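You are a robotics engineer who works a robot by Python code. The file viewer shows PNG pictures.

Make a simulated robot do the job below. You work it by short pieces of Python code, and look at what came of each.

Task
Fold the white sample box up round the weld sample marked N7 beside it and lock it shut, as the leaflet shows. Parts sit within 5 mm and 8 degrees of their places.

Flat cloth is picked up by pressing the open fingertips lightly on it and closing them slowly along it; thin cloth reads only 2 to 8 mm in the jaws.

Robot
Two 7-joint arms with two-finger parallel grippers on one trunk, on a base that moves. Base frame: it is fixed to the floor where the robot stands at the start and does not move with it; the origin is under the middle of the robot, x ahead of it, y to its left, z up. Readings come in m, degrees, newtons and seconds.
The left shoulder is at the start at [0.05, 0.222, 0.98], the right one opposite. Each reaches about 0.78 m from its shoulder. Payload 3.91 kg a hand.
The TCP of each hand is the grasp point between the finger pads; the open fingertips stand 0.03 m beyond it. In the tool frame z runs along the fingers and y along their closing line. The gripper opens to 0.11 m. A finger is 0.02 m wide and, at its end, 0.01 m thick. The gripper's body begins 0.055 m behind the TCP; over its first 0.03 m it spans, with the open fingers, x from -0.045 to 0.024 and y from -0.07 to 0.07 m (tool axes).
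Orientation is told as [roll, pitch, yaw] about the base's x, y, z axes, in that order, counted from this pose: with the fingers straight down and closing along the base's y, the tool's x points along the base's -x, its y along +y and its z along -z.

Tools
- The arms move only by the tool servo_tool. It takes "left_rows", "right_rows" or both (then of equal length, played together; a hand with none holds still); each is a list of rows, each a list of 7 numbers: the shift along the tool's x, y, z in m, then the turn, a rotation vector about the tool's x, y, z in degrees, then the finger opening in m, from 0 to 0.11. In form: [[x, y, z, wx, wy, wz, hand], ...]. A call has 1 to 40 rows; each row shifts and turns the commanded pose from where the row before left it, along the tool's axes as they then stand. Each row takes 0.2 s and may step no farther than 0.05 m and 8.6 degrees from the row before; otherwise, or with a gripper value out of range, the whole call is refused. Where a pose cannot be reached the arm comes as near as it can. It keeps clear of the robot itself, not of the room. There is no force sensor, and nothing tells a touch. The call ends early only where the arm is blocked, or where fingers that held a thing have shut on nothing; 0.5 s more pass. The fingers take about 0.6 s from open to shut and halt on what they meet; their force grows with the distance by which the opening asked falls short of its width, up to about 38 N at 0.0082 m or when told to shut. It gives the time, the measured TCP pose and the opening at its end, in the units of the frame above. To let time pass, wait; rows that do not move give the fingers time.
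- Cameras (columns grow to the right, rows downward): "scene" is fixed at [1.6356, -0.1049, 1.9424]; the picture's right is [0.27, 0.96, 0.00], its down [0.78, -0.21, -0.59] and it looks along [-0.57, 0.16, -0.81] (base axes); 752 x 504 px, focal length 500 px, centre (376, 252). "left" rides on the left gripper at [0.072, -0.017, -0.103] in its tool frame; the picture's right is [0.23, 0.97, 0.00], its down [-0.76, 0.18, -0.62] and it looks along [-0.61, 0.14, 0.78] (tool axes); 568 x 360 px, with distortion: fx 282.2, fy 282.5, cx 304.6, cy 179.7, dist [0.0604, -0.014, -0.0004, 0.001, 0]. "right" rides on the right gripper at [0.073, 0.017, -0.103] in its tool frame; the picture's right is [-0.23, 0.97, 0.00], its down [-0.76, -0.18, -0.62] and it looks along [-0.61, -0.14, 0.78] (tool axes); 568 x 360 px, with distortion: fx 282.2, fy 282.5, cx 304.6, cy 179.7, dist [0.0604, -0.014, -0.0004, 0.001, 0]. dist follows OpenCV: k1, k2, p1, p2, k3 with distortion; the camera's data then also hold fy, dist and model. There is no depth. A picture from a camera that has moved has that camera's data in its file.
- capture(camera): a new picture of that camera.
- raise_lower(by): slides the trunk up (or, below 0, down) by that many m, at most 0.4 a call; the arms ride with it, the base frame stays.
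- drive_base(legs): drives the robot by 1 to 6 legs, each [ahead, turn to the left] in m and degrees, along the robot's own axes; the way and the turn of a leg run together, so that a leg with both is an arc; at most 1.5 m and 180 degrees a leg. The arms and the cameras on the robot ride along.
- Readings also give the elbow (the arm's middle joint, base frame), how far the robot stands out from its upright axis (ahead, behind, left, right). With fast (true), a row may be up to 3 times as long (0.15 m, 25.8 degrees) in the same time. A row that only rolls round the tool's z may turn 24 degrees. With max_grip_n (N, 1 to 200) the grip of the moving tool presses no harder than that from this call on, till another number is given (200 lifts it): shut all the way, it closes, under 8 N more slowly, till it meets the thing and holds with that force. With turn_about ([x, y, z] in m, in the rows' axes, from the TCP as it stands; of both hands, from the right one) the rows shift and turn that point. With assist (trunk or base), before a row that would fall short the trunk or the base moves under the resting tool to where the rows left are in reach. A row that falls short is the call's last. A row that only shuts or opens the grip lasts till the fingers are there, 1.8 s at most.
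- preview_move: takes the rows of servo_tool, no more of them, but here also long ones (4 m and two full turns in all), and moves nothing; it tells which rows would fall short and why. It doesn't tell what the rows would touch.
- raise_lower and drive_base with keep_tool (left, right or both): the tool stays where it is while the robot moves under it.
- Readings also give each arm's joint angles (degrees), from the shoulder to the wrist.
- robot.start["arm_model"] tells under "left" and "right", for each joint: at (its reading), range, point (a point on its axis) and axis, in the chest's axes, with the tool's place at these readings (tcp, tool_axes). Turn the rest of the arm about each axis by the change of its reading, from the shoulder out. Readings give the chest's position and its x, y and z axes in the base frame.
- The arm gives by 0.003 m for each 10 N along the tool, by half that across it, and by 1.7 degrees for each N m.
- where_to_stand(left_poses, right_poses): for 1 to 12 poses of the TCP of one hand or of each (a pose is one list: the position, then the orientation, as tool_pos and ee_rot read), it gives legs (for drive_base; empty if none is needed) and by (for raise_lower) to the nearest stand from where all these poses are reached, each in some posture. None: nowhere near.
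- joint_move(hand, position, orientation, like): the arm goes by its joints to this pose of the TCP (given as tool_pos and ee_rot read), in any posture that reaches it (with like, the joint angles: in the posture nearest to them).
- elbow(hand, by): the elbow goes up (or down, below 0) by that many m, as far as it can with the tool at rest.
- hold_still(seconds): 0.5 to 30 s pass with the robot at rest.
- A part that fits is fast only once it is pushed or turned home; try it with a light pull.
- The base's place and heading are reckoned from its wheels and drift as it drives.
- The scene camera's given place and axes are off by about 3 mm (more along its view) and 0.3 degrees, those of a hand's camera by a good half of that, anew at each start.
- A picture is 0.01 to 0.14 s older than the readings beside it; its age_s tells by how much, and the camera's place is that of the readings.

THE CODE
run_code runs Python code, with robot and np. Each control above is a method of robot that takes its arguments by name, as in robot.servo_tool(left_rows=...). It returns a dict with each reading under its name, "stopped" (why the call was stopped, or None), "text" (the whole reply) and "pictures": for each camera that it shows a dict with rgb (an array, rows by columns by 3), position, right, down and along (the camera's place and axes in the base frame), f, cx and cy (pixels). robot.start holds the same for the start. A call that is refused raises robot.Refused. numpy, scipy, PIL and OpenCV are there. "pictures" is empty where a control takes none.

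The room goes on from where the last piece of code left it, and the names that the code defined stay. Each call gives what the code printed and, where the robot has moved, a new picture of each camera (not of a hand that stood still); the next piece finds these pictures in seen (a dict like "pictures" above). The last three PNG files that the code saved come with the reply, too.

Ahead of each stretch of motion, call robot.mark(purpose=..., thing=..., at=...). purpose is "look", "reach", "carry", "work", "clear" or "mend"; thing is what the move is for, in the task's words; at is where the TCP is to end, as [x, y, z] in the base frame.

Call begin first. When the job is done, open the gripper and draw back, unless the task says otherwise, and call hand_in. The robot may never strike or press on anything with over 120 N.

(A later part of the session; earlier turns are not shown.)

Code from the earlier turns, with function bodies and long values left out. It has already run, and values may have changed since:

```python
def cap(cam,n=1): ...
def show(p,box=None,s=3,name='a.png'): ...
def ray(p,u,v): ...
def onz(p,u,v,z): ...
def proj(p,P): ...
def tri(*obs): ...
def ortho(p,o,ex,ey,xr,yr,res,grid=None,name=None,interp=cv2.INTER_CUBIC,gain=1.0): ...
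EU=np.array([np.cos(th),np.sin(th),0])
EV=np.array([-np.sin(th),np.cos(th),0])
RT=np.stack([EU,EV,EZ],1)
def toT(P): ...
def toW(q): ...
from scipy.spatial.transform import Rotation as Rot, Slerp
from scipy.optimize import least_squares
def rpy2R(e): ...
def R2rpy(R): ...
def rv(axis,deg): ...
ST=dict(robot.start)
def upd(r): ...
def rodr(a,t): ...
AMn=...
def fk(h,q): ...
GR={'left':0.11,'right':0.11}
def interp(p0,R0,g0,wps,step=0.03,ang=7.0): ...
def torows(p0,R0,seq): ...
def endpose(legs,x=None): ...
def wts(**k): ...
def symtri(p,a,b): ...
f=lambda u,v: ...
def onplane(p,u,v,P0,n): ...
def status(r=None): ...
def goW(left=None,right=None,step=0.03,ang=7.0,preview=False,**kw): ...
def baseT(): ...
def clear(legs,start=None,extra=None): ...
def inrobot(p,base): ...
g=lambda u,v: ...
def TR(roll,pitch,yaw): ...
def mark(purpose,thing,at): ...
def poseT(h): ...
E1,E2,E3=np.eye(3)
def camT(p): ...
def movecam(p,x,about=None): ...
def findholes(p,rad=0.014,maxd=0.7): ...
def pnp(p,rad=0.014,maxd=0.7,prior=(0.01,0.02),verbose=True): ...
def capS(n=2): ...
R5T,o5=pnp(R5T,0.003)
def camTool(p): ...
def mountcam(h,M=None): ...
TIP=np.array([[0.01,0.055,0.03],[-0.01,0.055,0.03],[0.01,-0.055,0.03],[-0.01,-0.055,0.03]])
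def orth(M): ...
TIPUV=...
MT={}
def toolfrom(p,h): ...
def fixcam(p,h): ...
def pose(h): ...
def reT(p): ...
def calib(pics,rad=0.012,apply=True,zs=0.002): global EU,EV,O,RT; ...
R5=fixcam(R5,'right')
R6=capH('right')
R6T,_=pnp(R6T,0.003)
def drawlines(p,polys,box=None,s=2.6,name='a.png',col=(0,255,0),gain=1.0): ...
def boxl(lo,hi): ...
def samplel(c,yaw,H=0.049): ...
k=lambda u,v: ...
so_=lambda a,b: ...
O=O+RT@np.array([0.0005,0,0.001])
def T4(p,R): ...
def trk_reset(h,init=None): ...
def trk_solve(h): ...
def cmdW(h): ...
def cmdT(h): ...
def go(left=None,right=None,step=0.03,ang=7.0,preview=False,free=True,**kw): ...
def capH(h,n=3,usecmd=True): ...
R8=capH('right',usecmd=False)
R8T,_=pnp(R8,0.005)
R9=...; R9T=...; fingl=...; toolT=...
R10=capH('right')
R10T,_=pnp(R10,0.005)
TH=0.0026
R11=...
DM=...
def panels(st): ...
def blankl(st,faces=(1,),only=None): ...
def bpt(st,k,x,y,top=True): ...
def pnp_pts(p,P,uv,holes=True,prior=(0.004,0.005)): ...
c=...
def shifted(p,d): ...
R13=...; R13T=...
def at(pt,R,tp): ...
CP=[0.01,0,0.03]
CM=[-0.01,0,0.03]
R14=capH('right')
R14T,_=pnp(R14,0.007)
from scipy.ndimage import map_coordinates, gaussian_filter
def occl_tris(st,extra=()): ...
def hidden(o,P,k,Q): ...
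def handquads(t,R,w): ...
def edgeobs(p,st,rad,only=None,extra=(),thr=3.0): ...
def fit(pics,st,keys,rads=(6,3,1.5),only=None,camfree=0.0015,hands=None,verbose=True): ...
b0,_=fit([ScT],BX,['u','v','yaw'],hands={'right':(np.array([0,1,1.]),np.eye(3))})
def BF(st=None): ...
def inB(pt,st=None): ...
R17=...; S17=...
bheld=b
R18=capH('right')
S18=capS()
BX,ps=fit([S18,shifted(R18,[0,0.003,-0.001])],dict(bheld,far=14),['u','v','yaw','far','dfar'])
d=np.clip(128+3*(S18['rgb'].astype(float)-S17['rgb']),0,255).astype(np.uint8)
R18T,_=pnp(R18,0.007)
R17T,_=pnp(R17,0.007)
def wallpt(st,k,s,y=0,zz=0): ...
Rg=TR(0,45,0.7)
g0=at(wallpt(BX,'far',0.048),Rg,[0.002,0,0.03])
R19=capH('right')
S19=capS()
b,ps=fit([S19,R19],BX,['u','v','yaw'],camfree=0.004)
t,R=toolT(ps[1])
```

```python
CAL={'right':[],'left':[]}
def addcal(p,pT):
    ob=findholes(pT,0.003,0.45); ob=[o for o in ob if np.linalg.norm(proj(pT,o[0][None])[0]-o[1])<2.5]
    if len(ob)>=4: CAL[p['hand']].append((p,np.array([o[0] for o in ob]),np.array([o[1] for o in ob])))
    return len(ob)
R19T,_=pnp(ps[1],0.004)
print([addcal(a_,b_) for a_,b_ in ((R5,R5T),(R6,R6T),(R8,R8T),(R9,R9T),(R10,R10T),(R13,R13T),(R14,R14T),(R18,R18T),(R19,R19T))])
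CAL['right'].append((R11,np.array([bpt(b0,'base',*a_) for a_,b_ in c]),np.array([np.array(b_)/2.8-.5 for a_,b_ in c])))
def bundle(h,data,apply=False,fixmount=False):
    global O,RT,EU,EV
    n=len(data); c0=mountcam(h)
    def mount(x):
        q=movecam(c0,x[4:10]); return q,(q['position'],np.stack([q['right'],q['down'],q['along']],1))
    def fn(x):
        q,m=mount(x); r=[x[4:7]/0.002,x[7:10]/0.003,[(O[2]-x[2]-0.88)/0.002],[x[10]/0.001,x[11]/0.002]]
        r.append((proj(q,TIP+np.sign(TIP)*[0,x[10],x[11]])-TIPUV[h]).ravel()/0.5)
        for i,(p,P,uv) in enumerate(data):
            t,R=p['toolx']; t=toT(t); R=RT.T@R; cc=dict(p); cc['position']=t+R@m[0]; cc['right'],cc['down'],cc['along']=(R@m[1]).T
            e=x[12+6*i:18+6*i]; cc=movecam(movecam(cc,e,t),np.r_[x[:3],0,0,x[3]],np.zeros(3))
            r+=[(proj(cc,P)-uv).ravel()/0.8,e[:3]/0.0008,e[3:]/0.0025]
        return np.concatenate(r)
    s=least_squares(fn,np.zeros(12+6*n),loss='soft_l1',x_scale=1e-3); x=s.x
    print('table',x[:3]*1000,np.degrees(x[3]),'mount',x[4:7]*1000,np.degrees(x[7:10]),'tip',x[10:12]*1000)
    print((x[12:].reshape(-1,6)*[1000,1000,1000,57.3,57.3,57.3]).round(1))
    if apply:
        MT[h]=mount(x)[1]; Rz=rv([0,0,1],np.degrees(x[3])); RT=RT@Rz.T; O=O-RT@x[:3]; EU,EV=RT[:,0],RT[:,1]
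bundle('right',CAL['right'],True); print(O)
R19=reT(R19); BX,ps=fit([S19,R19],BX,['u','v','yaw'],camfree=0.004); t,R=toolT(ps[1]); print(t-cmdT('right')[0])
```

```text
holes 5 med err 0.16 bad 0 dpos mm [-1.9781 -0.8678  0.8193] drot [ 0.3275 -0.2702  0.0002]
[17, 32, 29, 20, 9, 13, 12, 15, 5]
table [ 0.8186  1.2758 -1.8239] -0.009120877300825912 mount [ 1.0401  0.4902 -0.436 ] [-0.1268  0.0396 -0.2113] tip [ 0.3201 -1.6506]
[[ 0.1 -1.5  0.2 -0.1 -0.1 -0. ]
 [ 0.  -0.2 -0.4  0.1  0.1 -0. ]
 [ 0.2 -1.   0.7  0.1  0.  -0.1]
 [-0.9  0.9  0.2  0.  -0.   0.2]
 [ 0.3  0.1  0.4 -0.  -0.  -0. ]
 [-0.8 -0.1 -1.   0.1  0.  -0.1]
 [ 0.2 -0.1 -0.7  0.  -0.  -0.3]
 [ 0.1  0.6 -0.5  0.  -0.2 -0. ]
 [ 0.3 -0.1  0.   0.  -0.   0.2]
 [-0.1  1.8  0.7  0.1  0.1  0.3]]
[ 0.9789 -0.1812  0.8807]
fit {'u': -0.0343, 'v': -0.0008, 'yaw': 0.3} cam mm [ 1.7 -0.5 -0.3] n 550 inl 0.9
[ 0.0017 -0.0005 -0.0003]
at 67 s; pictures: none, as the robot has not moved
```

```python
TIP2=TIP+np.sign(TIP)*[0,0.00032,-0.00165]
c_=mountcam('left'); s=least_squares(lambda x:np.r_[(proj(movecam(c_,x),TIP2)-TIPUV['left']).ravel()/0.5,x[:3]/0.002,x[3:]/0.003],np.zeros(6),x_scale=1e-3)
q=movecam(c_,s.x); MT['left']=(q['position'],np.stack([q['right'],q['down'],q['along']],1)); print(s.x[:3]*1000)
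BX['u']=-0.0348
Rg=TR(0,45,0.5); g0=at(wallpt(BX,'far',0.048),Rg,[0.002,0,0.03])+[-0.001,0.0003,0.0005]
go(right=[(g0,Rg,0.1,3)],free=False)
go(right=[(g0,Rg,0.07,1)],free=False,max_grip_n=20)
hg=inB([0.060,0,0.0013])+[-0.0007,0,0.0005]; ax=BF()[1][:,1]
w2=[(hg+rv(ax,-a)@(g0-hg),rv(ax,-a)@Rg,None,1) for a in [3,8,14,21,28,35,42,49,56,63,69,74,78,81,83,85]]
if 0.079<ST['right_gripper_width']<0.084 and go(right=w2,preview=True):
    mark('work','side wall of the sample box',w2[-1][0])
    go(right=w2,free=False)
    R20=capH('right'); S20=capS()
    b,ps=fit([S20,R20],dict(BX,far=95),['u','v','yaw','far','dfar'])
    _=drawlines(ps[1],blankl(b),(0,0,568,240),2.8,'a.png')
    _=drawlines(S20,blankl(b),(170,250,350,400),8,'b.png',gain=1.2)
```

```text
[-1.5682  1.3486 -1.1369]
right dev mm [ 1.5 -0.1  0.4] deg [ 0.3 -0.1 -0.1] right cmd [0.094  0.0003 0.0303] [-0.  45.   0.5] w 0.1003 q [82.5, 49.9, -111.3, 42.9, -62.3, 112.0, -166.4] elb [-0.04 -0.05  0.27]
t 67.6 rows 3 chest 1.1798
right dev mm [1.5 0.1 0.3] deg [ 0.3 -0.1 -0.1] right cmd [0.094  0.0003 0.0303] [ 0.  45.   0.5] w 0.0814 q [82.5, 49.9, -111.2, 42.9, -62.3, 112.0, -166.4] elb [-0.04 -0.05  0.27]
t 68.7 rows 1 chest 1.1798
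16 every row is in reach
right dev mm [ 2.  -0.2 -1.5] deg [ 0.3 -0.4 -0.1] right cmd [ 0.0022 -0.0002  0.0736] [ -0.3 -40.    0.5] w 0.0813 q [96.0, 113.1, -117.7, 144.1, -148.1, 60.4, -109.3] elb [-0.29 -0.22  0.28]
t 72.4 rows 16 chest 1.1797
fit {'u': -0.0404, 'v': -0.0, 'yaw': 0.7, 'far': 90.4, 'dfar': -7.3} cam mm [ 6.3 -0.8 -3. ] n 471 inl 0.94
at 72 s; pictures: scene, right, a.png, b.png
```

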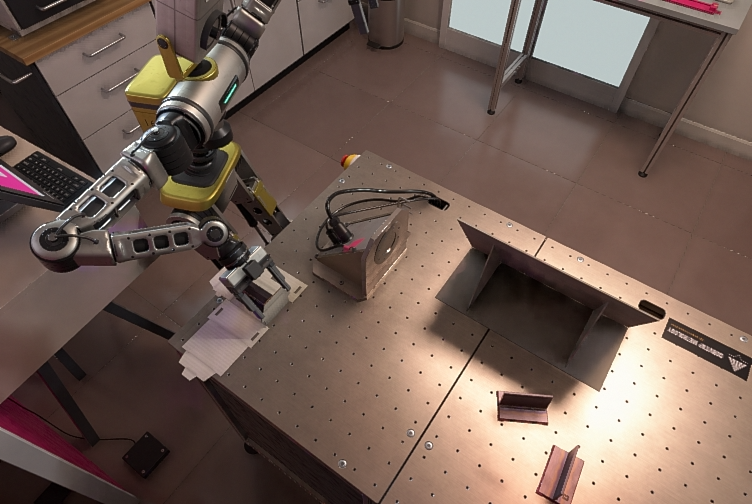

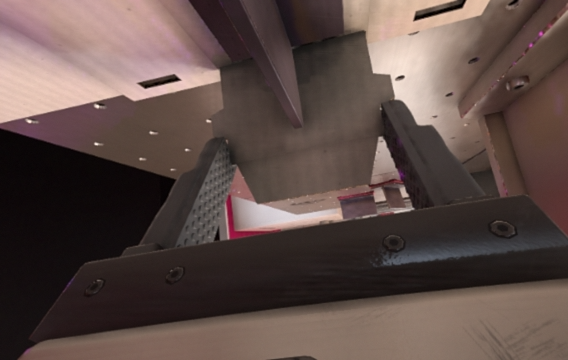

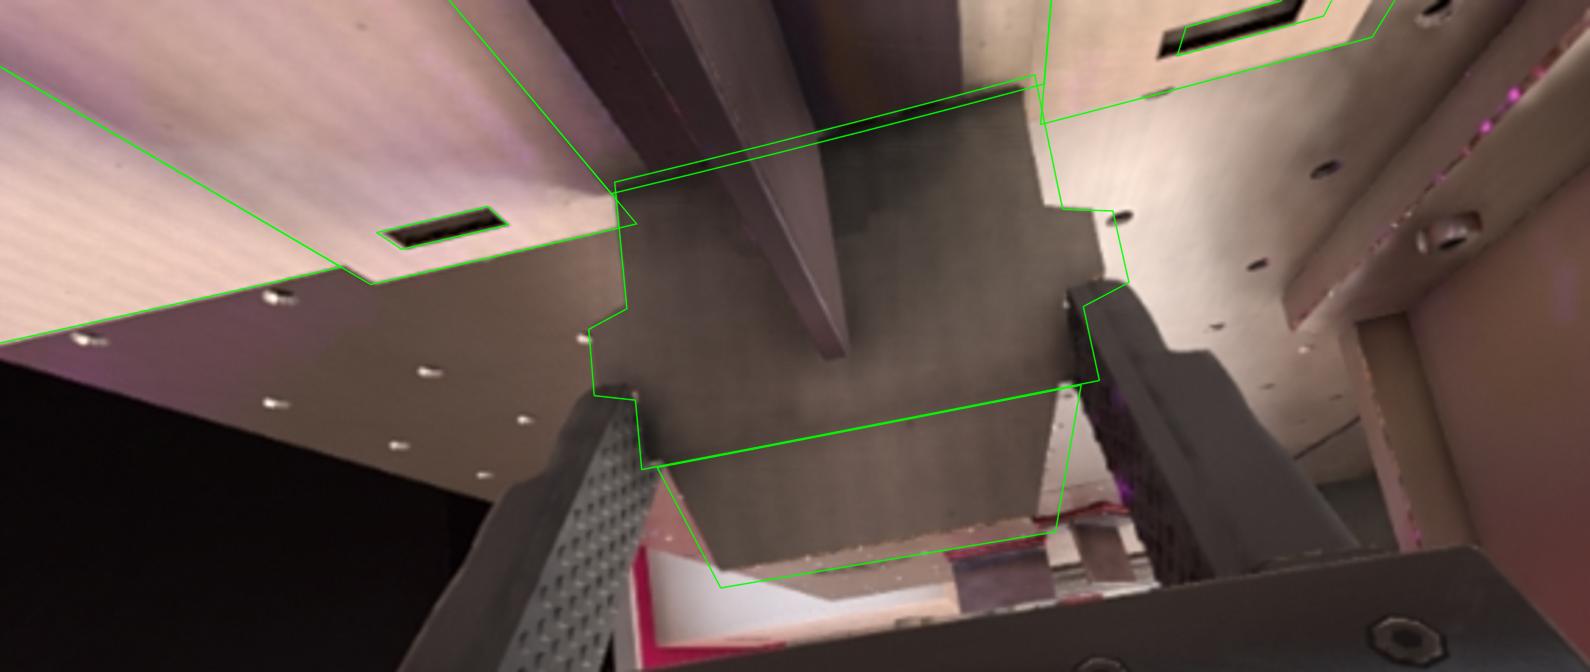

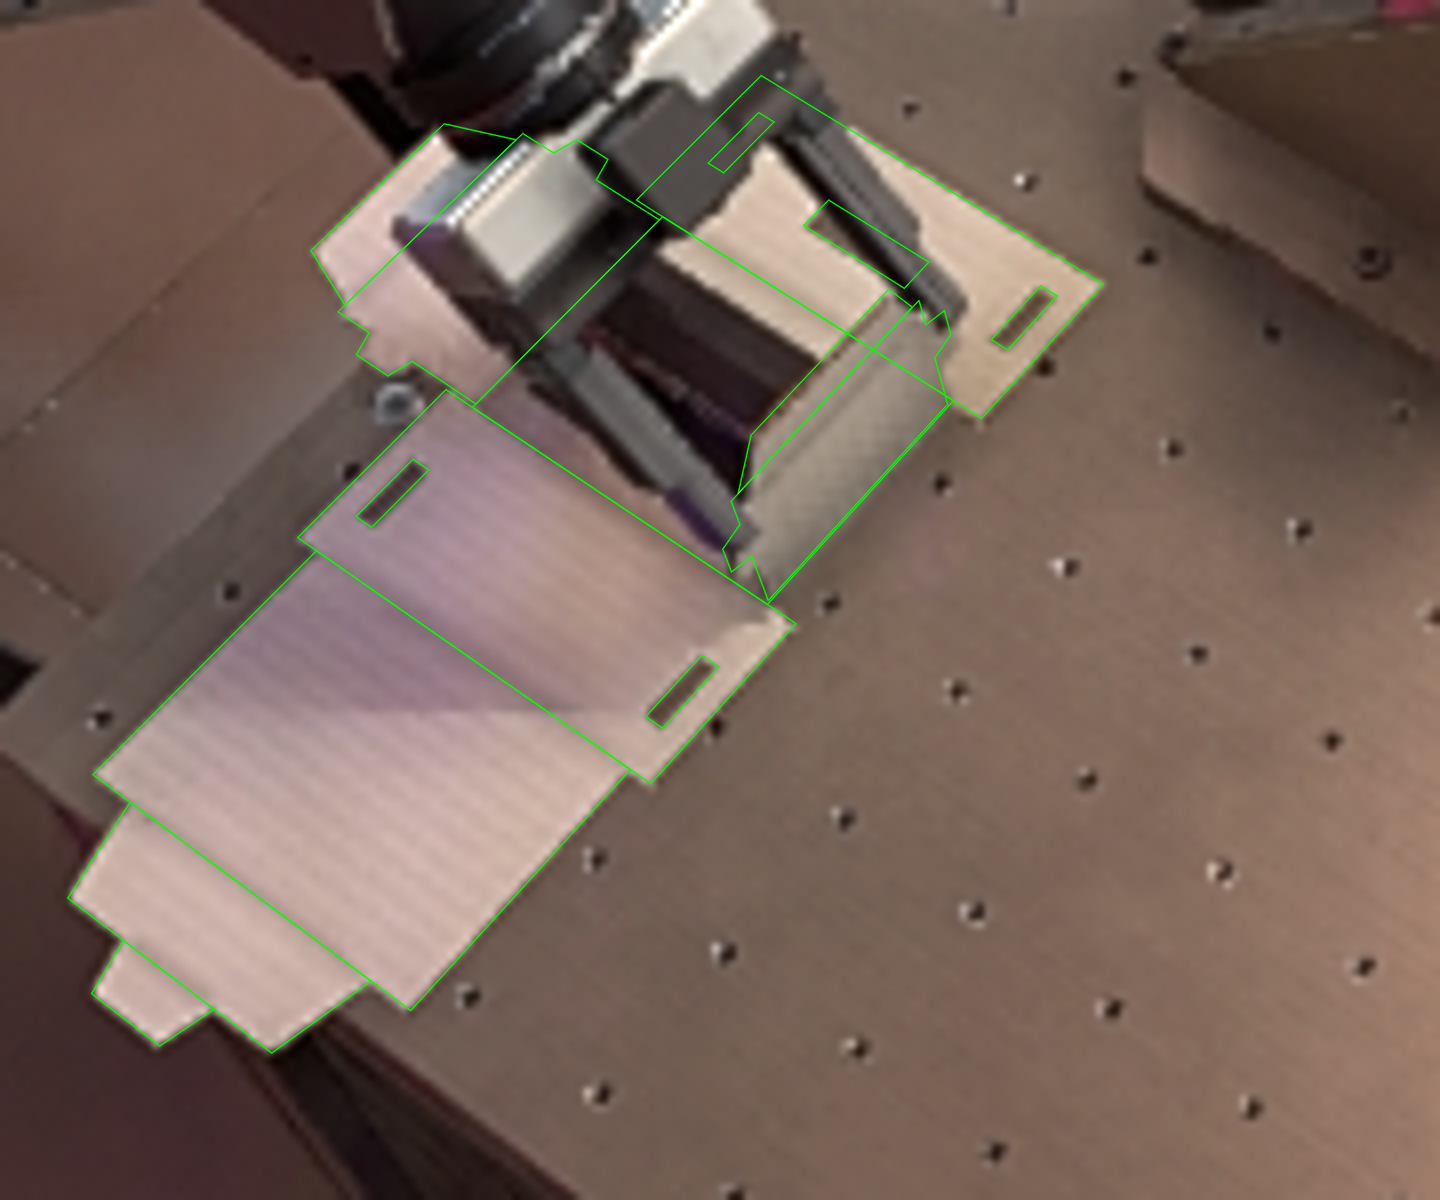

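```python
import inspect
def edgeobs(p,st,rad,only=None,extra=(),thr=3.0):
    o=p['position']; Q=occl_tris(st,extra); obs=[]; H_,W_=p['rgb'].shape[:2]
    if 'sm' not in p or p['sm'][0] is not p['rgb']: p['sm']=(p['rgb'],[gaussian_filter(p['rgb'][...,c].astype(float),0.6) for c in range(3)])
    for k,(T,polys) in panels(st).items():
        if k=='base' or (only and k not in only): continue
        ol=T[:3,:3].T@(o-T[:3,3]); z=TH-DM['hz'] if ol[2]>0 else -DM['hz']
        if abs(ol[2])/np.linalg.norm(ol)<0.08: continue
        for j,P in enumerate(polys):
            P=np.array(P); area=np.sum(P[:,0]*np.roll(P[:,1],-1)-P[:,1]*np.roll(P[:,0],-1)); sg=np.sign(area)*(1 if j==0 else -1)
            for a,b in zip(P,np.roll(P,-1,0)):
                if j==0 and abs(a[0])<1e-6 and abs(b[0])<1e-6: continue
                L=np.linalg.norm(b-a); n=max(2,int(L/0.003)); pts=a+(b-a)*((np.arange(n)+0.5)/n*0.8+0.1)[:,None]
                if j==0 and abs(a[0]-b[0])<1e-6:
                    lim={'far':1,'near':1,'back':0.065,'lid':0.05,'flap':0.02}.get(k,-1); pts=pts[np.abs(pts[:,1])>lim]
                    if not len(pts): continue
                nrm=sg*np.array([(b-a)[1],-(b-a)[0]])/L
                l3=np.c_[pts,np.full(len(pts),z)]; W=l3@T[:3,:3].T+T[:3,3]; uv=proj(p,W)
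                sidevis=((ol-l3)[:,:2]@nrm)/np.linalg.norm(ol-l3,axis=1)
                tg=proj(p,W+T[:3,:2]@(b-a)/L*0.001)-uv; ou=proj(p,W+T[:3,:2]@nrm*0.001)-uv
                nn=np.c_[tg[:,1],-tg[:,0]]; nn/=np.linalg.norm(nn,axis=1)[:,None]+1e-9; nn*=np.sign((nn*ou).sum(1))[:,None]
                ok=~hidden(o,W,k,Q)&(uv[:,0]>3)&(uv[:,0]<W_-4)&(uv[:,1]>3)&(uv[:,1]<H_-4)
                ss=np.arange(-rad-1,rad+1.01,0.25)
                for i in np.where(ok)[0]:
                    xy=uv[i]+ss[:,None]*nn[i]; pr=np.array([map_coordinates(c,[xy[:,1],xy[:,0]],order=1,mode='nearest') for c in p['sm'][1]])
                    g3=-(pr[:,4:]-pr[:,:-4]); gd=g3.mean(0) if (sidevis[i]>0.12 and 'hand' in p) else np.sqrt((g3**2).mean(0))
                    s2=ss[2:-2]; m=np.argmax(gd*np.exp(-(s2/(1.5*rad))**2))
                    if gd[m]>thr*(1.2 if 'hand' in p else 2) and 1<m<len(gd)-2:
                        w_=np.clip(gd[max(0,m-4):m+5]-0.6*gd[m],0,None); s0=(w_*s2[max(0,m-4):m+5]).sum()/w_.sum()
                        obs.append((k,l3[i],uv[i]+s0*nn[i],nn[i]))
    return obs
_old_panels=panels
def panels(st):
    out=_old_panels(st); w_=DM['ws']; L=[(0,w_),(0.0264,w_),(0.029,w_+0.008),(0.0415,w_+0.008),(0.0441,w_),(DM['hs'],w_)]; L=L+[(x,-y) for x,y in L[::-1]]
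    for k in('far','near'): out[k]=(out[k][0],[L])
    return out
def visl(p,st):
    L=[]; o=p['position']; Q=occl_tris(st)
    for k,(T,polys) in panels(st).items():
        ol=T[:3,:3].T@(o-T[:3,3]); z=TH-DM['hz'] if ol[2]>0 else -DM['hz']
        for P in polys:
            P=np.array([(x,y,z) for x,y in P])@T[:3,:3].T+T[:3,3]
            for a,b in zip(P,np.roll(P,-1,0)):
                n=max(2,int(np.linalg.norm(b-a)/0.006)+1); W=np.linspace(a,b,n); hd=hidden(o,(W[1:]+W[:-1])/2,k,Q)
                L+=[W[i:i+2] for i in range(n-1) if not hd[i]]
    return L
def ov(p,st,name,box=None,extra=(),gain=1.0):
    if 'hand' in p: box=box or (0,0,568,250)
    else: box=box or (170,230,350,390)
    s=min(1500/(box[2]-box[0]),1100/(box[3]-box[1]))
    drawlines(p,visl(p,st)+list(extra),box,s,name,gain=gain)
R20T,_=pnp(R20,0.005,prior=(0.002,0.003))
bh,ps=fit([S20,R20T],dict(b,far=88,dfar=2),['u','v','yaw','far','dfar'])
ov(ps[1],bh,'a.png',extra=samplel(inB([0,0,TH],bh),bh['yaw'],0.049))
```

```text
holes 5 med err 0.25 bad 1 dpos mm [2.1164 1.0055 0.5171] drot [ 0.2556 -0.0663 -0.1915]
fit {'u': -0.0402, 'v': -0.0001, 'yaw': 0.5, 'far': 88.8, 'dfar': 2.7} cam mm [-0.2 -0.  -0.1] n 523 inl 0.97
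at 72 s; pictures: a.png
```

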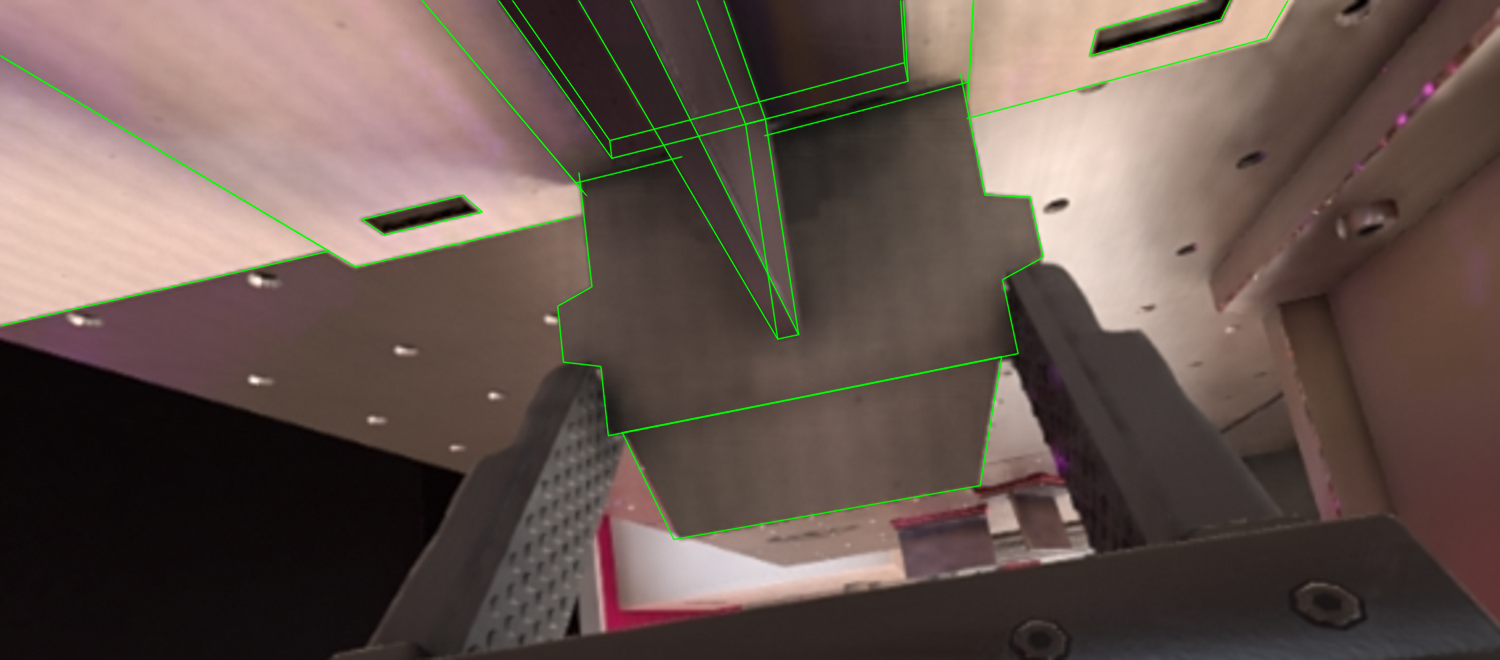

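```python
p,R=cmdT('right')
mark('clear','side wall of the sample box',p)
go(right=[(p,R,0.11,1)],free=False,max_grip_n=200)
R21=capH('right'); S21=capS()
show(R21,(0,0,568,240),2.8,'a.png'); show(S21,(170,250,350,400),8,'b.png')
```

```text
right dev mm [ 2.1 -0.5 -1.7] deg [ 0.  -0.  -0.1] right cmd [ 0.0022 -0.0002  0.0736] [ -0.3 -40.    0.5] w 0.1099 q [95.8, 112.8, -117.6, 143.9, -147.8, 60.7, -109.5] elb [-0.29 -0.22  0.28]
t 73.2 rows 1 chest 1.1797
at 73 s; pictures: scene, right, a.png, b.png
```

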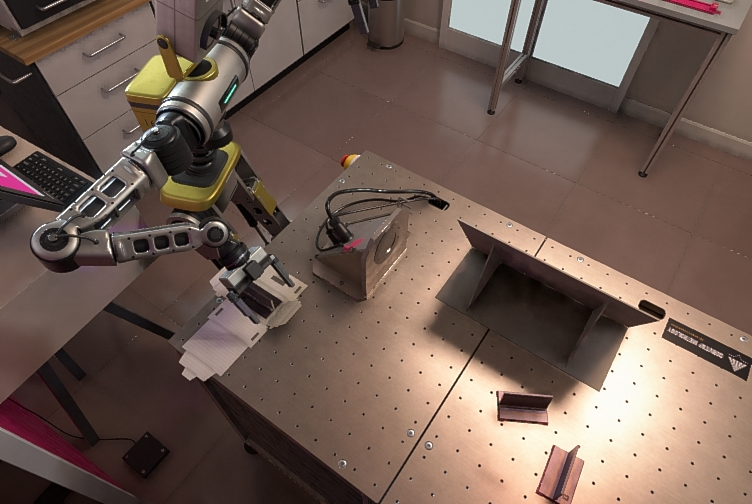

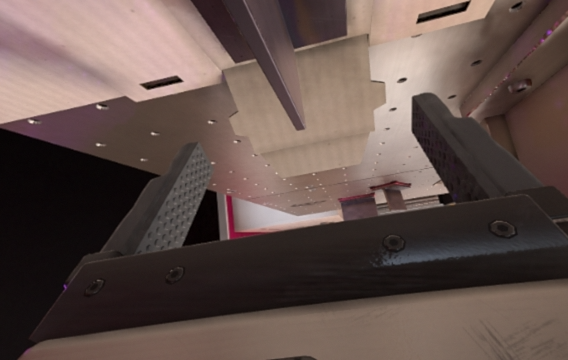

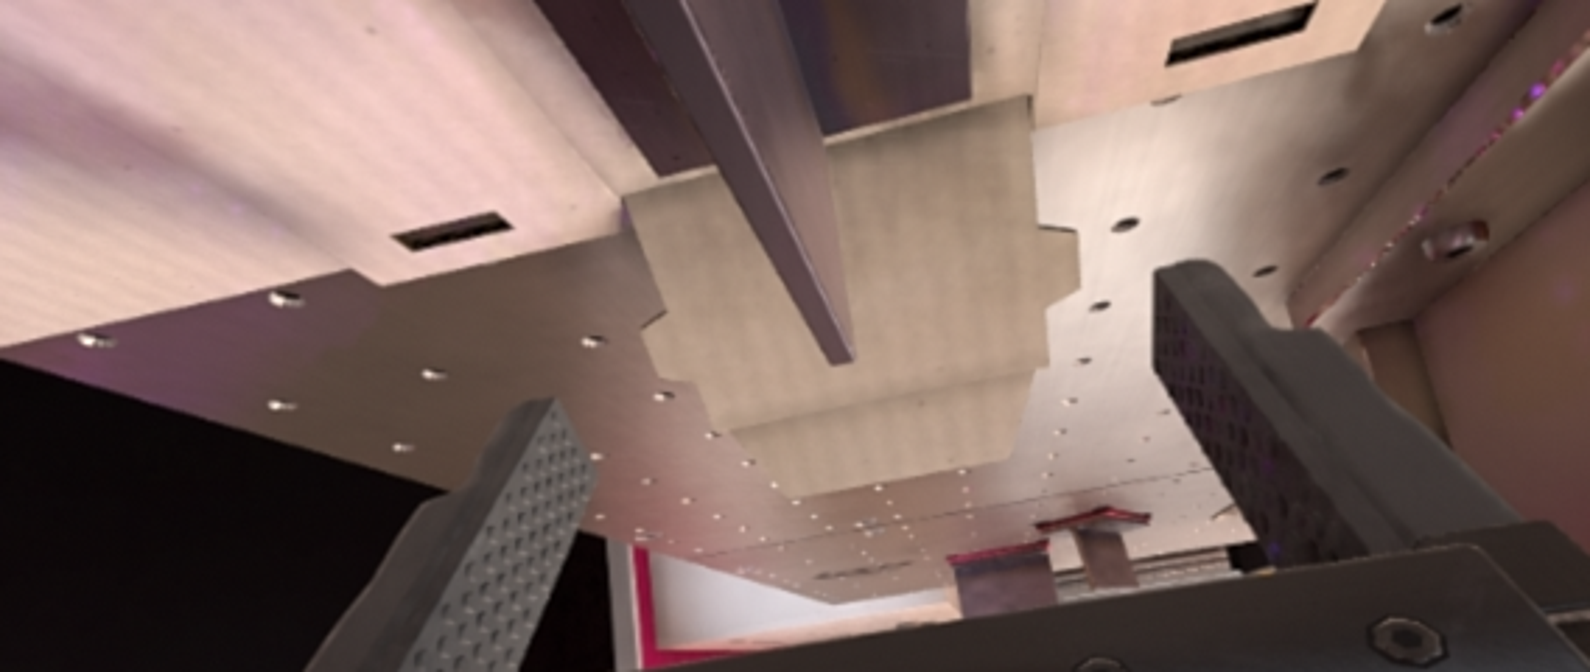

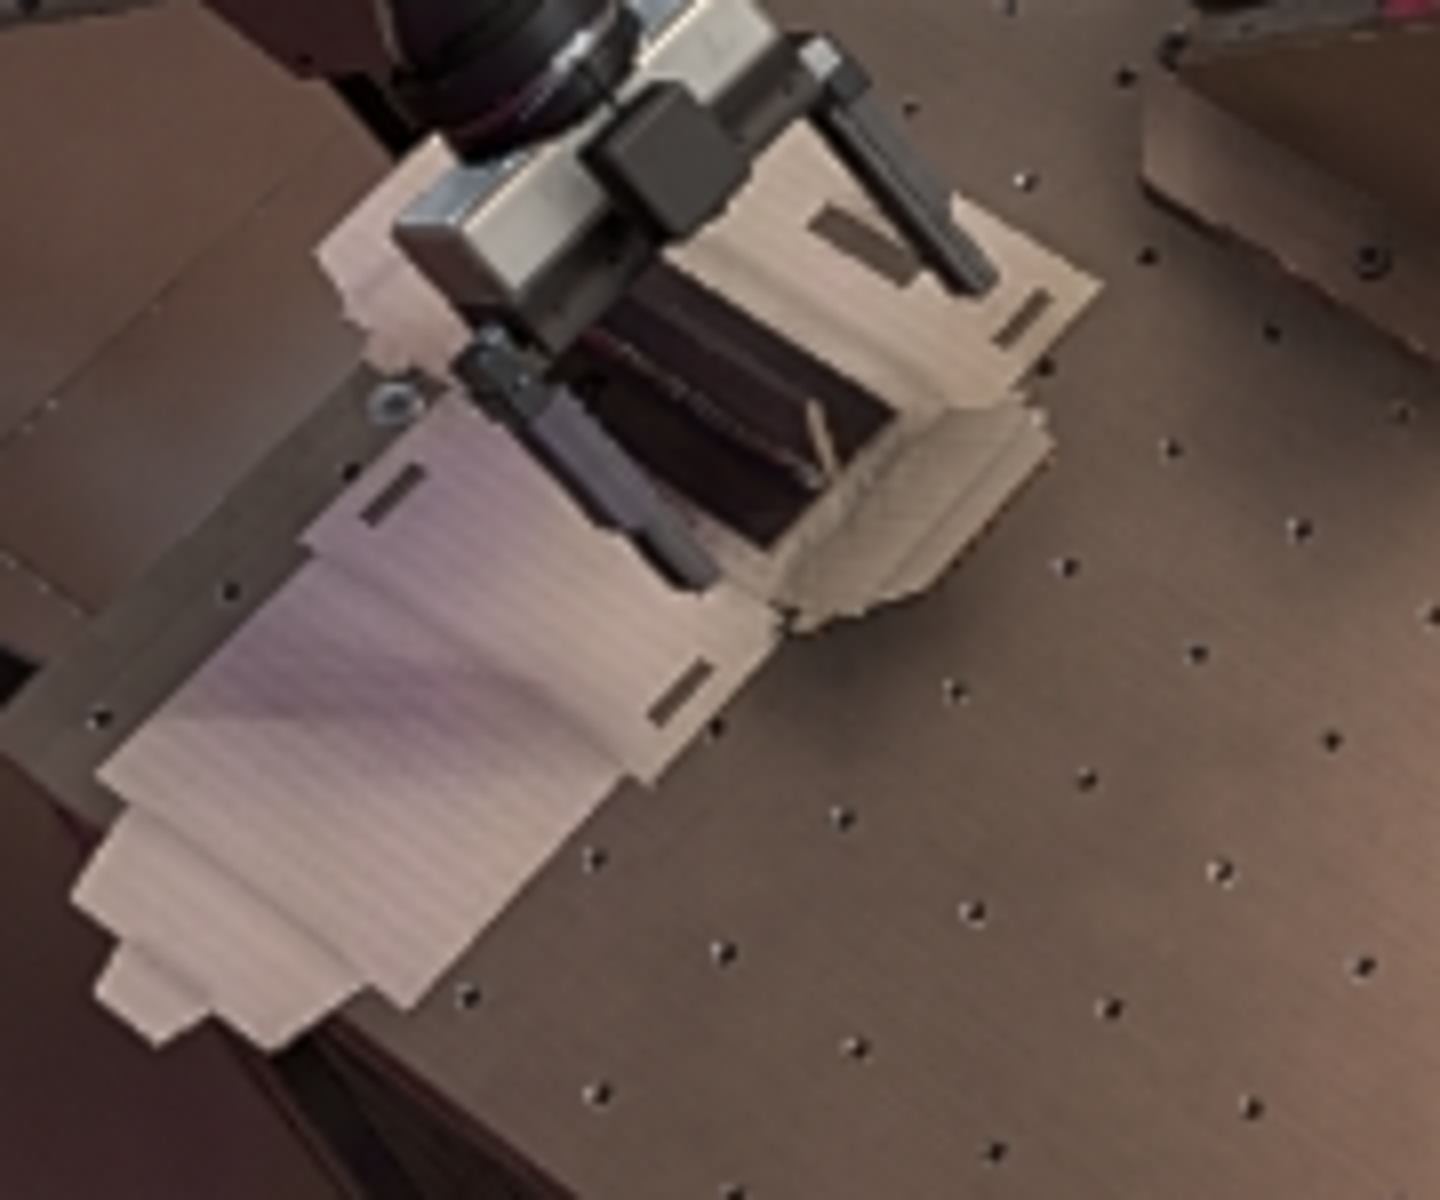

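```python
R21T,_=pnp(R21,0.005,prior=(0.002,0.003))
BX,ps=fit([S21,R21T],dict(bh,far=42),['u','v','yaw','far','dfar'])
ov(ps[1],BX,'a.png'); print(ST['time_s'], robot.capture(camera='scene').get('time_s'))
```

```text
holes 12 med err 0.38 bad 0 dpos mm [ 2.4825 -0.1763 -1.9095] drot [ 0.0431 -0.2193 -0.2196]
fit {'u': -0.04, 'v': -0.0003, 'yaw': 0.4, 'far': 41.3, 'dfar': 1.5} cam mm [-0.4  0.2  0.2] n 566 inl 0.97
73.2 None
at 73 s; pictures: a.png
```

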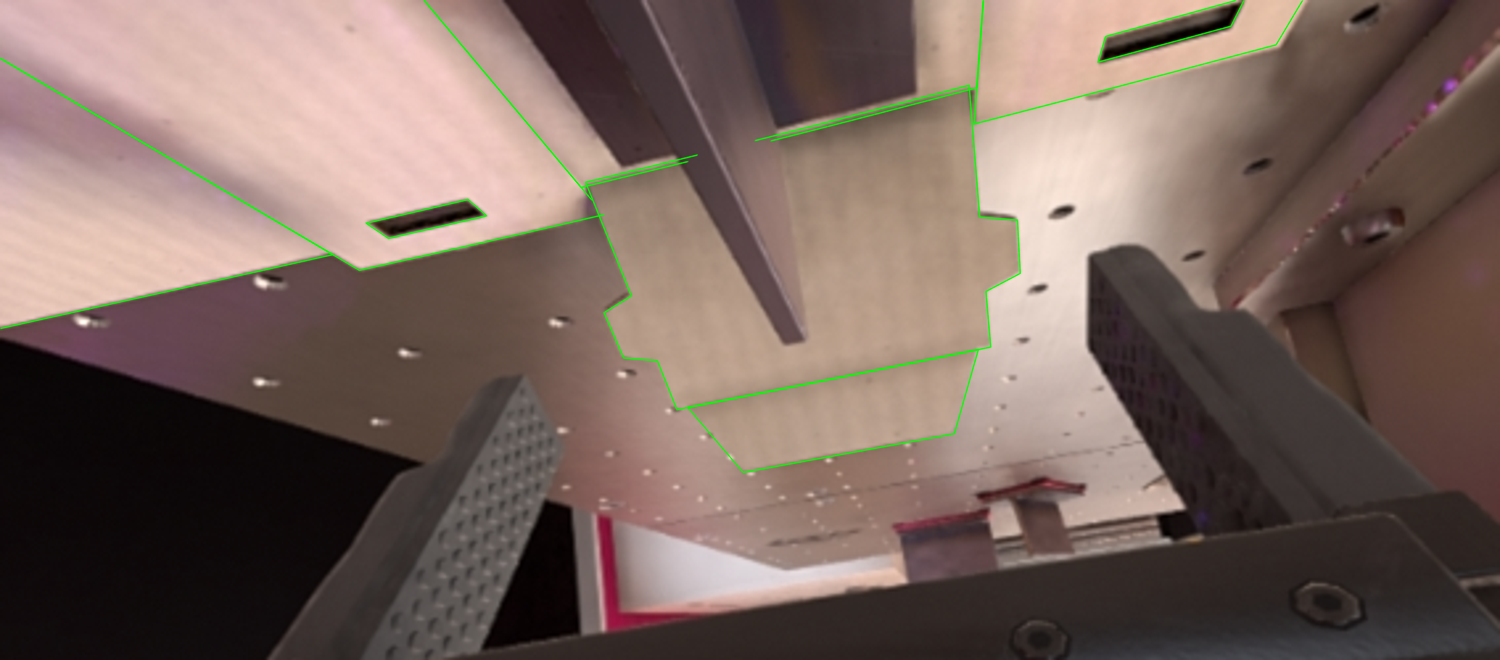

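```python
mark('reach','side walls of the sample box',[0.014,0.276,0.45])
r=upd(robot.drive_base(legs=[[0,-47]],keep_tool='right')); status(r)
trk_reset('left'); trk_reset('right')
R22=capH('right'); L22=capH('left'); S22=capS()
calib([R22],apply=False); calib([L22],apply=False)
ov(R22,BX,'a.png'); ov(L22,BX,'b.png')
```

```text
left T [0.0175 0.26   0.4484] rpyT [  0.  -14.9 -23.5] w 0.1099 q [143.6, 36.4, -101.7, 83.8, -60.3, 105.0, -131.7] elb [-0.1042  0.523   0.5015]
right T [ 0.0032 -0.0014  0.0731] rpyT [ -0.6 -40.    0.4] w 0.1099 q [95.6, 31.0, -112.8, 107.5, -132.6, 50.8, -106.5] elb [-0.3014 -0.1999  0.3205]
t 80.6 base [-0.4415  0.2539] -22.9 chest z 1.181 out [0.562, 0.293, 0.451, 0.426]
calib n [11] d mm [ 2.3506  4.6657 -0.3472] yaw 0.2 rms px 0.4
calib n [24] d mm [2.223  5.2618 1.0285] yaw 0.49 rms px 0.24
at 81 s; pictures: scene, left, a.png, b.png
```

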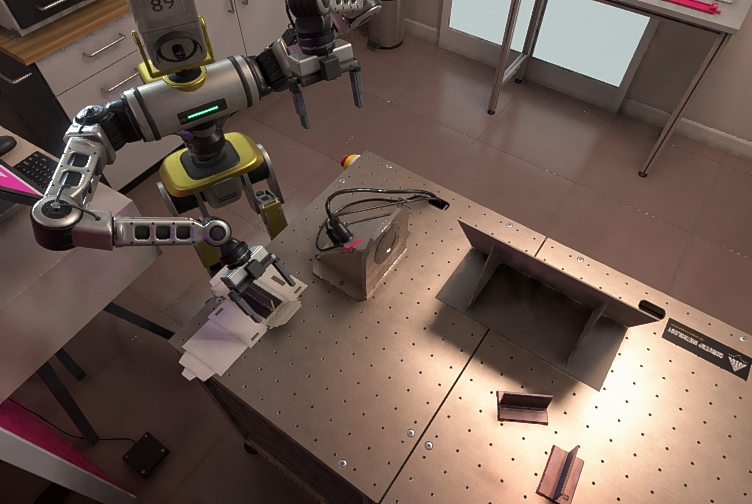

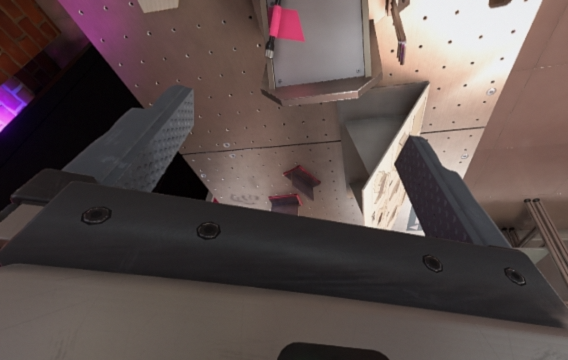

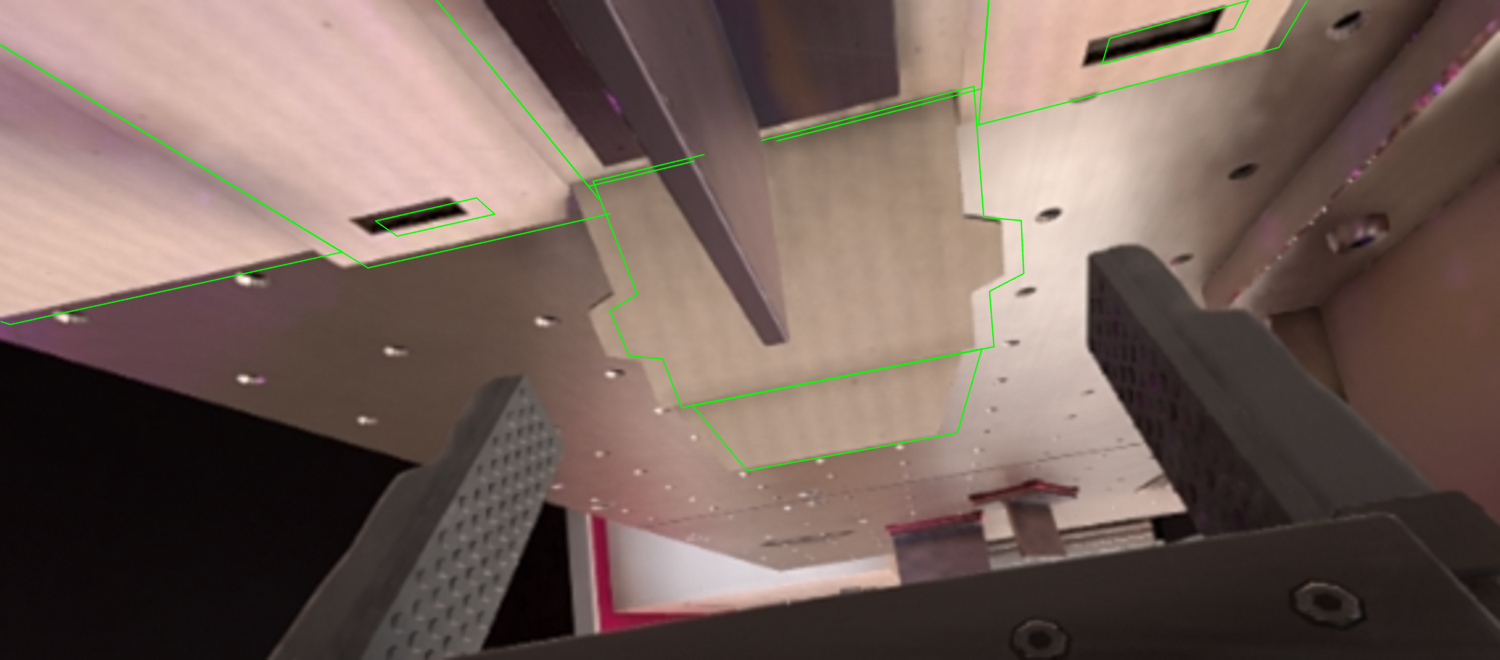

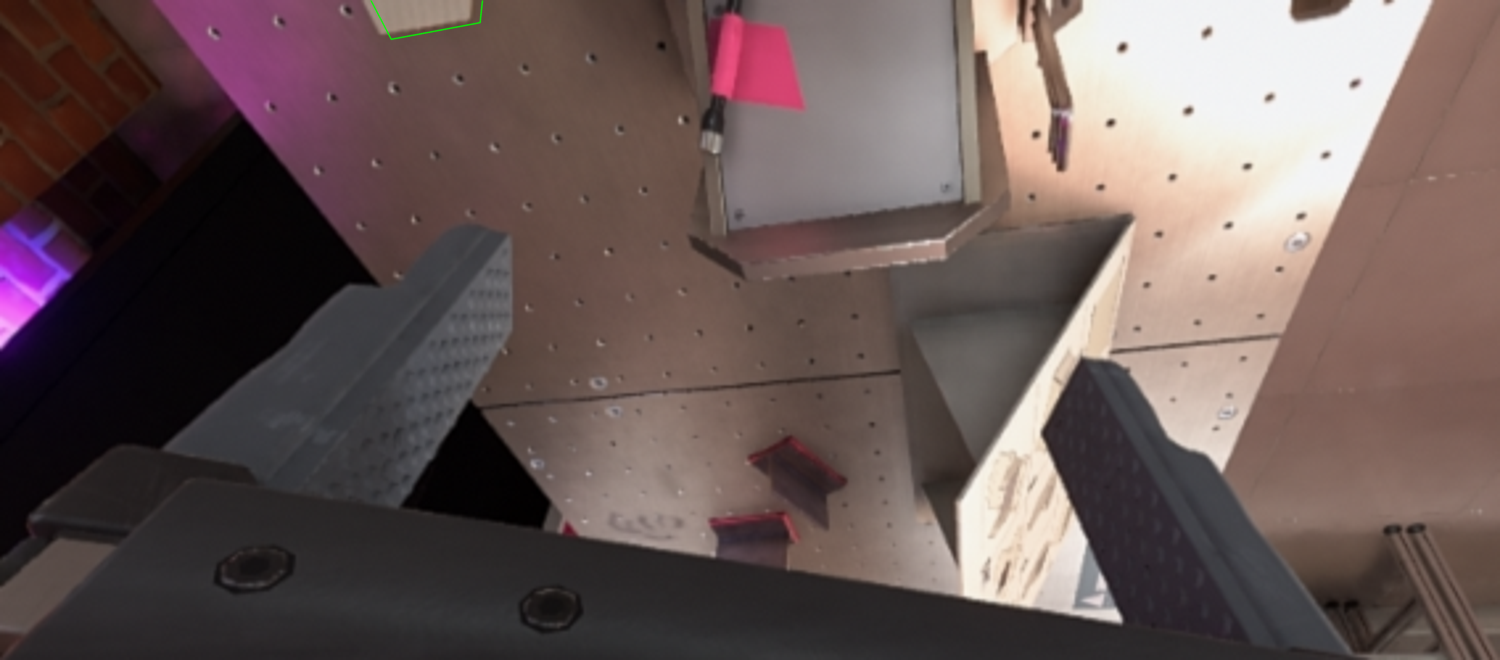

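```python
calib([R22,L22]); CAL={'right':[],'left':[]}
def chestT():
    A=orth(np.array(ST['chest axes']).T); return toT(ST['chest position']),RT.T@A
def ik(h,p,R,q0,elb=None,we=0.02):
    c,A=chestT(); rng=AMn[h]['rng']; q0=np.clip(q0,rng[:,0]+.01,rng[:,1]-.01)
    def fn(q):
        t,M,pts=fk(h,q); e=c+A@pts[3]
        return np.r_[(c+A@t-p)*10,Rot.from_matrix(R.T@A@M).as_rotvec(),(q-q0)*2e-4,0 if elb is None else (e[2]-elb)*we*10]
    s=least_squares(fn,q0,bounds=(rng[:,0],rng[:,1]),x_scale=10,max_nfev=40); t,M,pts=fk(h,s.x)
    return s.x,np.linalg.norm(s.fun[:6]),c+pts@A.T
def simpath(h,w,elb=0.3,every=2,start=None,step=0.03,ang=7.0):
    p,R=cmdT(h) if start is None else start[:2]; q=np.array(ST[h+'_joint angles']) if start is None else start[2]
    seq=interp(p,R,GR[h],w,step,ang)
    for i,(p,R,g_) in enumerate(seq):
        q,e,pts=ik(h,p,R,q,elb)
        if i%every==0 or i==len(seq)-1 or e>0.01: print(i,q.round(0),'err %.3f'%e,'elb',pts[3].round(2),'wr',pts[5].round(2))
    return p,R,q
BX['yaw']=0.5
Rend=TR(0,28,-90+BX['yaw']); ax=BF()[1][:,1]; hgN=inB([-0.0592,0,0.0013])
Rst=rv(ax,-90)@Rend
gN=at(inB([-0.1045,-0.025,0.0013]),Rst,CM); print(Rst,gN,gN+Rst@CP,gN+Rst@CM)
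preN=gN-Rst[:,2]*0.012
p,R=cmdT('right'); sl=Slerp([0,1],Rot.from_matrix([R,Rst]))
wN=[([-0.05,-0.01,0.125],sl(0.2).as_matrix(),0.09),([-0.16,-0.04,0.10],sl(0.6).as_matrix(),0.06),([-0.235,-0.07,0.035],sl(0.92).as_matrix(),0.06),([-0.225,-0.062,0.005],Rst,0.06),(preN,Rst,0.05,3)]
wF=[(hgN+rv(ax,a)@(gN-hgN),rv(ax,a)@Rst,None,1) for a in np.linspace(0,90,14)]
go(right=wN+wF,preview=True,step=0.04,ang=8)
endR=simpath('right',wN+wF,step=0.04,ang=8)
```

```text
calib n [11, 24] d mm [ 2.555   4.3986 -0.3054] yaw 0.49 rms px 0.55
[[-0.4772  0.      0.8788]
 [ 0.8788 -0.      0.4772]
 [ 0.      1.     -0.    ]] [-0.1754 -0.0317  0.0013] [-0.1538 -0.0086  0.0013] [-0.1443 -0.0262  0.0013]
30 every row is in reach
0 [  92.   38. -106.  113. -132.   51. -108.] err 0.000 elb [-0.33 -0.22  0.3 ] wr [-0.14 -0.01  0.23]
2 [  91.   51. -100.  123. -128.   46. -106.] err 0.000 elb [-0.38 -0.25  0.3 ] wr [-0.18 -0.05  0.26]
4 [  90.   63. -107.  130. -134.   31.  -96.] err 0.000 elb [-0.45 -0.26  0.3 ] wr [-0.23 -0.08  0.23]
6 [  88.   76. -113.  134. -147.   14.  -83.] err 0.000 elb [-0.51 -0.27  0.29] wr [-0.29 -0.11  0.19]
8 [  60.   85.  -98.  132. -118.   -6. -114.] err 0.003 elb [-0.56 -0.26  0.27] wr [-0.33 -0.14  0.15]
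10 [  60.   86. -112.  125. -128.  -30. -101.] err 0.000 elb [-0.57 -0.25  0.27] wr [-0.38 -0.16  0.08]
12 [  68.   71. -137.  112. -117.  -56. -104.] err 0.000 elb [-0.51 -0.26  0.25] wr [-0.39 -0.15  0.01]
14 [  76.   62. -147.  112. -106.  -61. -110.] err 0.000 elb [-0.45 -0.26  0.25] wr [-0.37 -0.14  0.  ]
16 [  77.   56. -147.  111. -100.  -61. -112.] err 0.000 elb [-0.42 -0.26  0.24] wr [-0.34 -0.12  0.  ]
18 [  88.   64. -147.  121.  -93.  -40. -110.] err 0.000 elb [-0.46 -0.27  0.28] wr [-0.34 -0.12  0.06]
20 [  99.   68. -146.  128.  -77.  -19. -113.] err 0.000 elb [-0.48 -0.27  0.3 ] wr [-0.31 -0.12  0.11]
22 [ 111.   65. -147.  129.   -7.   -5. -166.] err 0.003 elb [-0.47 -0.26  0.33] wr [-0.28 -0.12  0.16]
23 [ 112.   62. -147.  128.    6.   -5. -172.] err 0.092 elb [-0.45 -0.26  0.34] wr [-0.27 -0.12  0.17]
24 [ 114.   59. -147.  127.   13.   -6. -172.] err 0.186 elb [-0.44 -0.26  0.35] wr [-0.26 -0.12  0.18]
25 [ 116.   55. -147.  128.   22.  -10. -172.] err 0.275 elb [-0.42 -0.25  0.36] wr [-0.25 -0.1   0.19]
26 [ 119.   50. -147.  128.   32.  -14. -172.] err 0.358 elb [-0.4  -0.24  0.38] wr [-0.24 -0.09  0.2 ]
27 [ 121.   45. -147.  127.   41.  -17. -172.] err 0.439 elb [-0.39 -0.23  0.4 ] wr [-0.22 -0.08  0.21]
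28 [ 122.   41. -147.  126.   48.  -18. -172.] err 0.521 elb [-0.37 -0.22  0.41] wr [-0.21 -0.07  0.22]
29 [ 123.   37. -147.  124.   55.  -19. -172.] err 0.607 elb [-0.36 -0.21  0.42] wr [-0.2  -0.07  0.23]
at 81 s; pictures: scene
```

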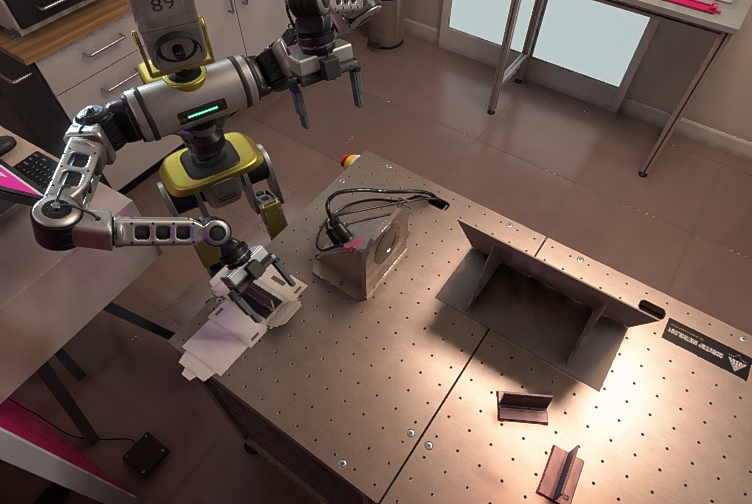

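```python
Rend=TR(0,22,-90+BX['yaw']); R60=rv(ax,-30)@Rend
gEnd=at(inB([-0.0588,0.017,0.046]),Rend,[0,0,0.03]); g60=hgN+rv(ax,-30)@(gEnd-hgN)
edge=lambda a:hgN+rv(ax,a)@BF()[1]@[-0.0830,0,-0.0013]
def scoop(a,w_,gap=0.0):   # TCP so that the outer pad carries the flap's edge
    return g60+(edge(a)-edge(60))+R60[:,1]*((w_-TH)/2-gap)
print(R60[:,1])
for a,w_ in ((0,0.09),(10,0.09),(25,0.09),(40,0.09),(60,0.09)):
    t=scoop(a,w_); print(a,'outer tip',t+R60@[-0.01,-w_/2,0.03],'inner',t+R60@[-0.01,w_/2,0.03],t+R60@[-0.01,w_/2+.01,0.03])
p,R=cmdT('right'); sl=Slerp([0,1],Rot.from_matrix([R,R60]))
s0=scoop(0,0.1,0.004)
wN=[([-0.03,0.0,0.115],sl(0.15).as_matrix(),0.1),([-0.11,0.005,0.105],sl(0.6).as_matrix(),0.1),(s0-R60[:,2]*0.06+[0,0.02,0],R60,0.1),(s0,R60,0.1,5)]
wF=[(scoop(a,0.1),R60,None,1) for a in (20,40,60)]+[(gEnd,Rend,None,4)]
go(right=wN+wF,preview=True,step=0.04,ang=8)
endR=simpath('right',wN+wF,step=0.04,ang=8)
```

```text
[0.866  0.0076 0.5   ]
0 outer tip [-0.1609  0.0064 -0.0362] inner [-0.083   0.0071  0.0088] [-0.0743  0.0071  0.0138]
10 outer tip [-0.1599  0.0064 -0.0218] inner [-0.0819  0.0071  0.0232] [-0.0733  0.0071  0.0282]
25 outer tip [-0.1537  0.0064 -0.001 ] inner [-0.0757  0.0071  0.044 ] [-0.0671  0.0072  0.049 ]
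40 outer tip [-0.1423  0.0065  0.0174] inner [-0.0644  0.0072  0.0624] [-0.0557  0.0073  0.0674]
60 outer tip [-0.1205  0.0067  0.0363] inner [-0.0426  0.0074  0.0813] [-0.0339  0.0075  0.0863]
25 every row is in reach
0 [  92.   36. -104.  112. -128.   57. -107.] err 0.000 elb [-0.31 -0.21  0.3 ] wr [-0.13 -0.    0.24]
2 [  91.   41.  -97.  118. -121.   62.  -99.] err 0.000 elb [-0.34 -0.23  0.3 ] wr [-0.15 -0.01  0.27]
4 [  90.   45.  -97.  122. -118.   62.  -87.] err 0.000 elb [-0.36 -0.24  0.3 ] wr [-0.17 -0.02  0.27]
6 [  90.   49.  -97.  126. -114.   59.  -76.] err 0.000 elb [-0.38 -0.25  0.3 ] wr [-0.19 -0.03  0.27]
8 [  91.   54. -100.  129. -112.   54.  -65.] err 0.000 elb [-0.4  -0.25  0.3 ] wr [-0.21 -0.04  0.26]
10 [  91.   59. -106.  132. -112.   47.  -54.] err 0.000 elb [-0.42 -0.26  0.3 ] wr [-0.23 -0.06  0.24]
12 [  92.   63. -112.  134. -113.   39.  -43.] err 0.000 elb [-0.45 -0.26  0.3 ] wr [-0.25 -0.07  0.21]
14 [  93.   60. -117.  130. -117.   35.  -40.] err 0.000 elb [-0.43 -0.26  0.3 ] wr [-0.24 -0.07  0.2 ]
16 [  93.   56. -121.  126. -120.   31.  -37.] err 0.000 elb [-0.41 -0.26  0.3 ] wr [-0.23 -0.07  0.18]
18 [  94.   55. -118.  125. -113.   33.  -41.] err 0.000 elb [-0.41 -0.26  0.3 ] wr [-0.22 -0.07  0.2 ]
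20 [  92.   53. -105.  121. -101.   42.  -49.] err 0.000 elb [-0.39 -0.25  0.3 ] wr [-0.18 -0.07  0.24]
22 [  91.   47. -101.  112.  -85.   55.  -55.] err 0.000 elb [-0.36 -0.24  0.3 ] wr [-0.14 -0.07  0.25]
24 [  91.   40. -101.  101.  -73.   67.  -58.] err 0.000 elb [-0.33 -0.23  0.3 ] wr [-0.1  -0.07  0.25]
at 81 s; pictures: scene
```

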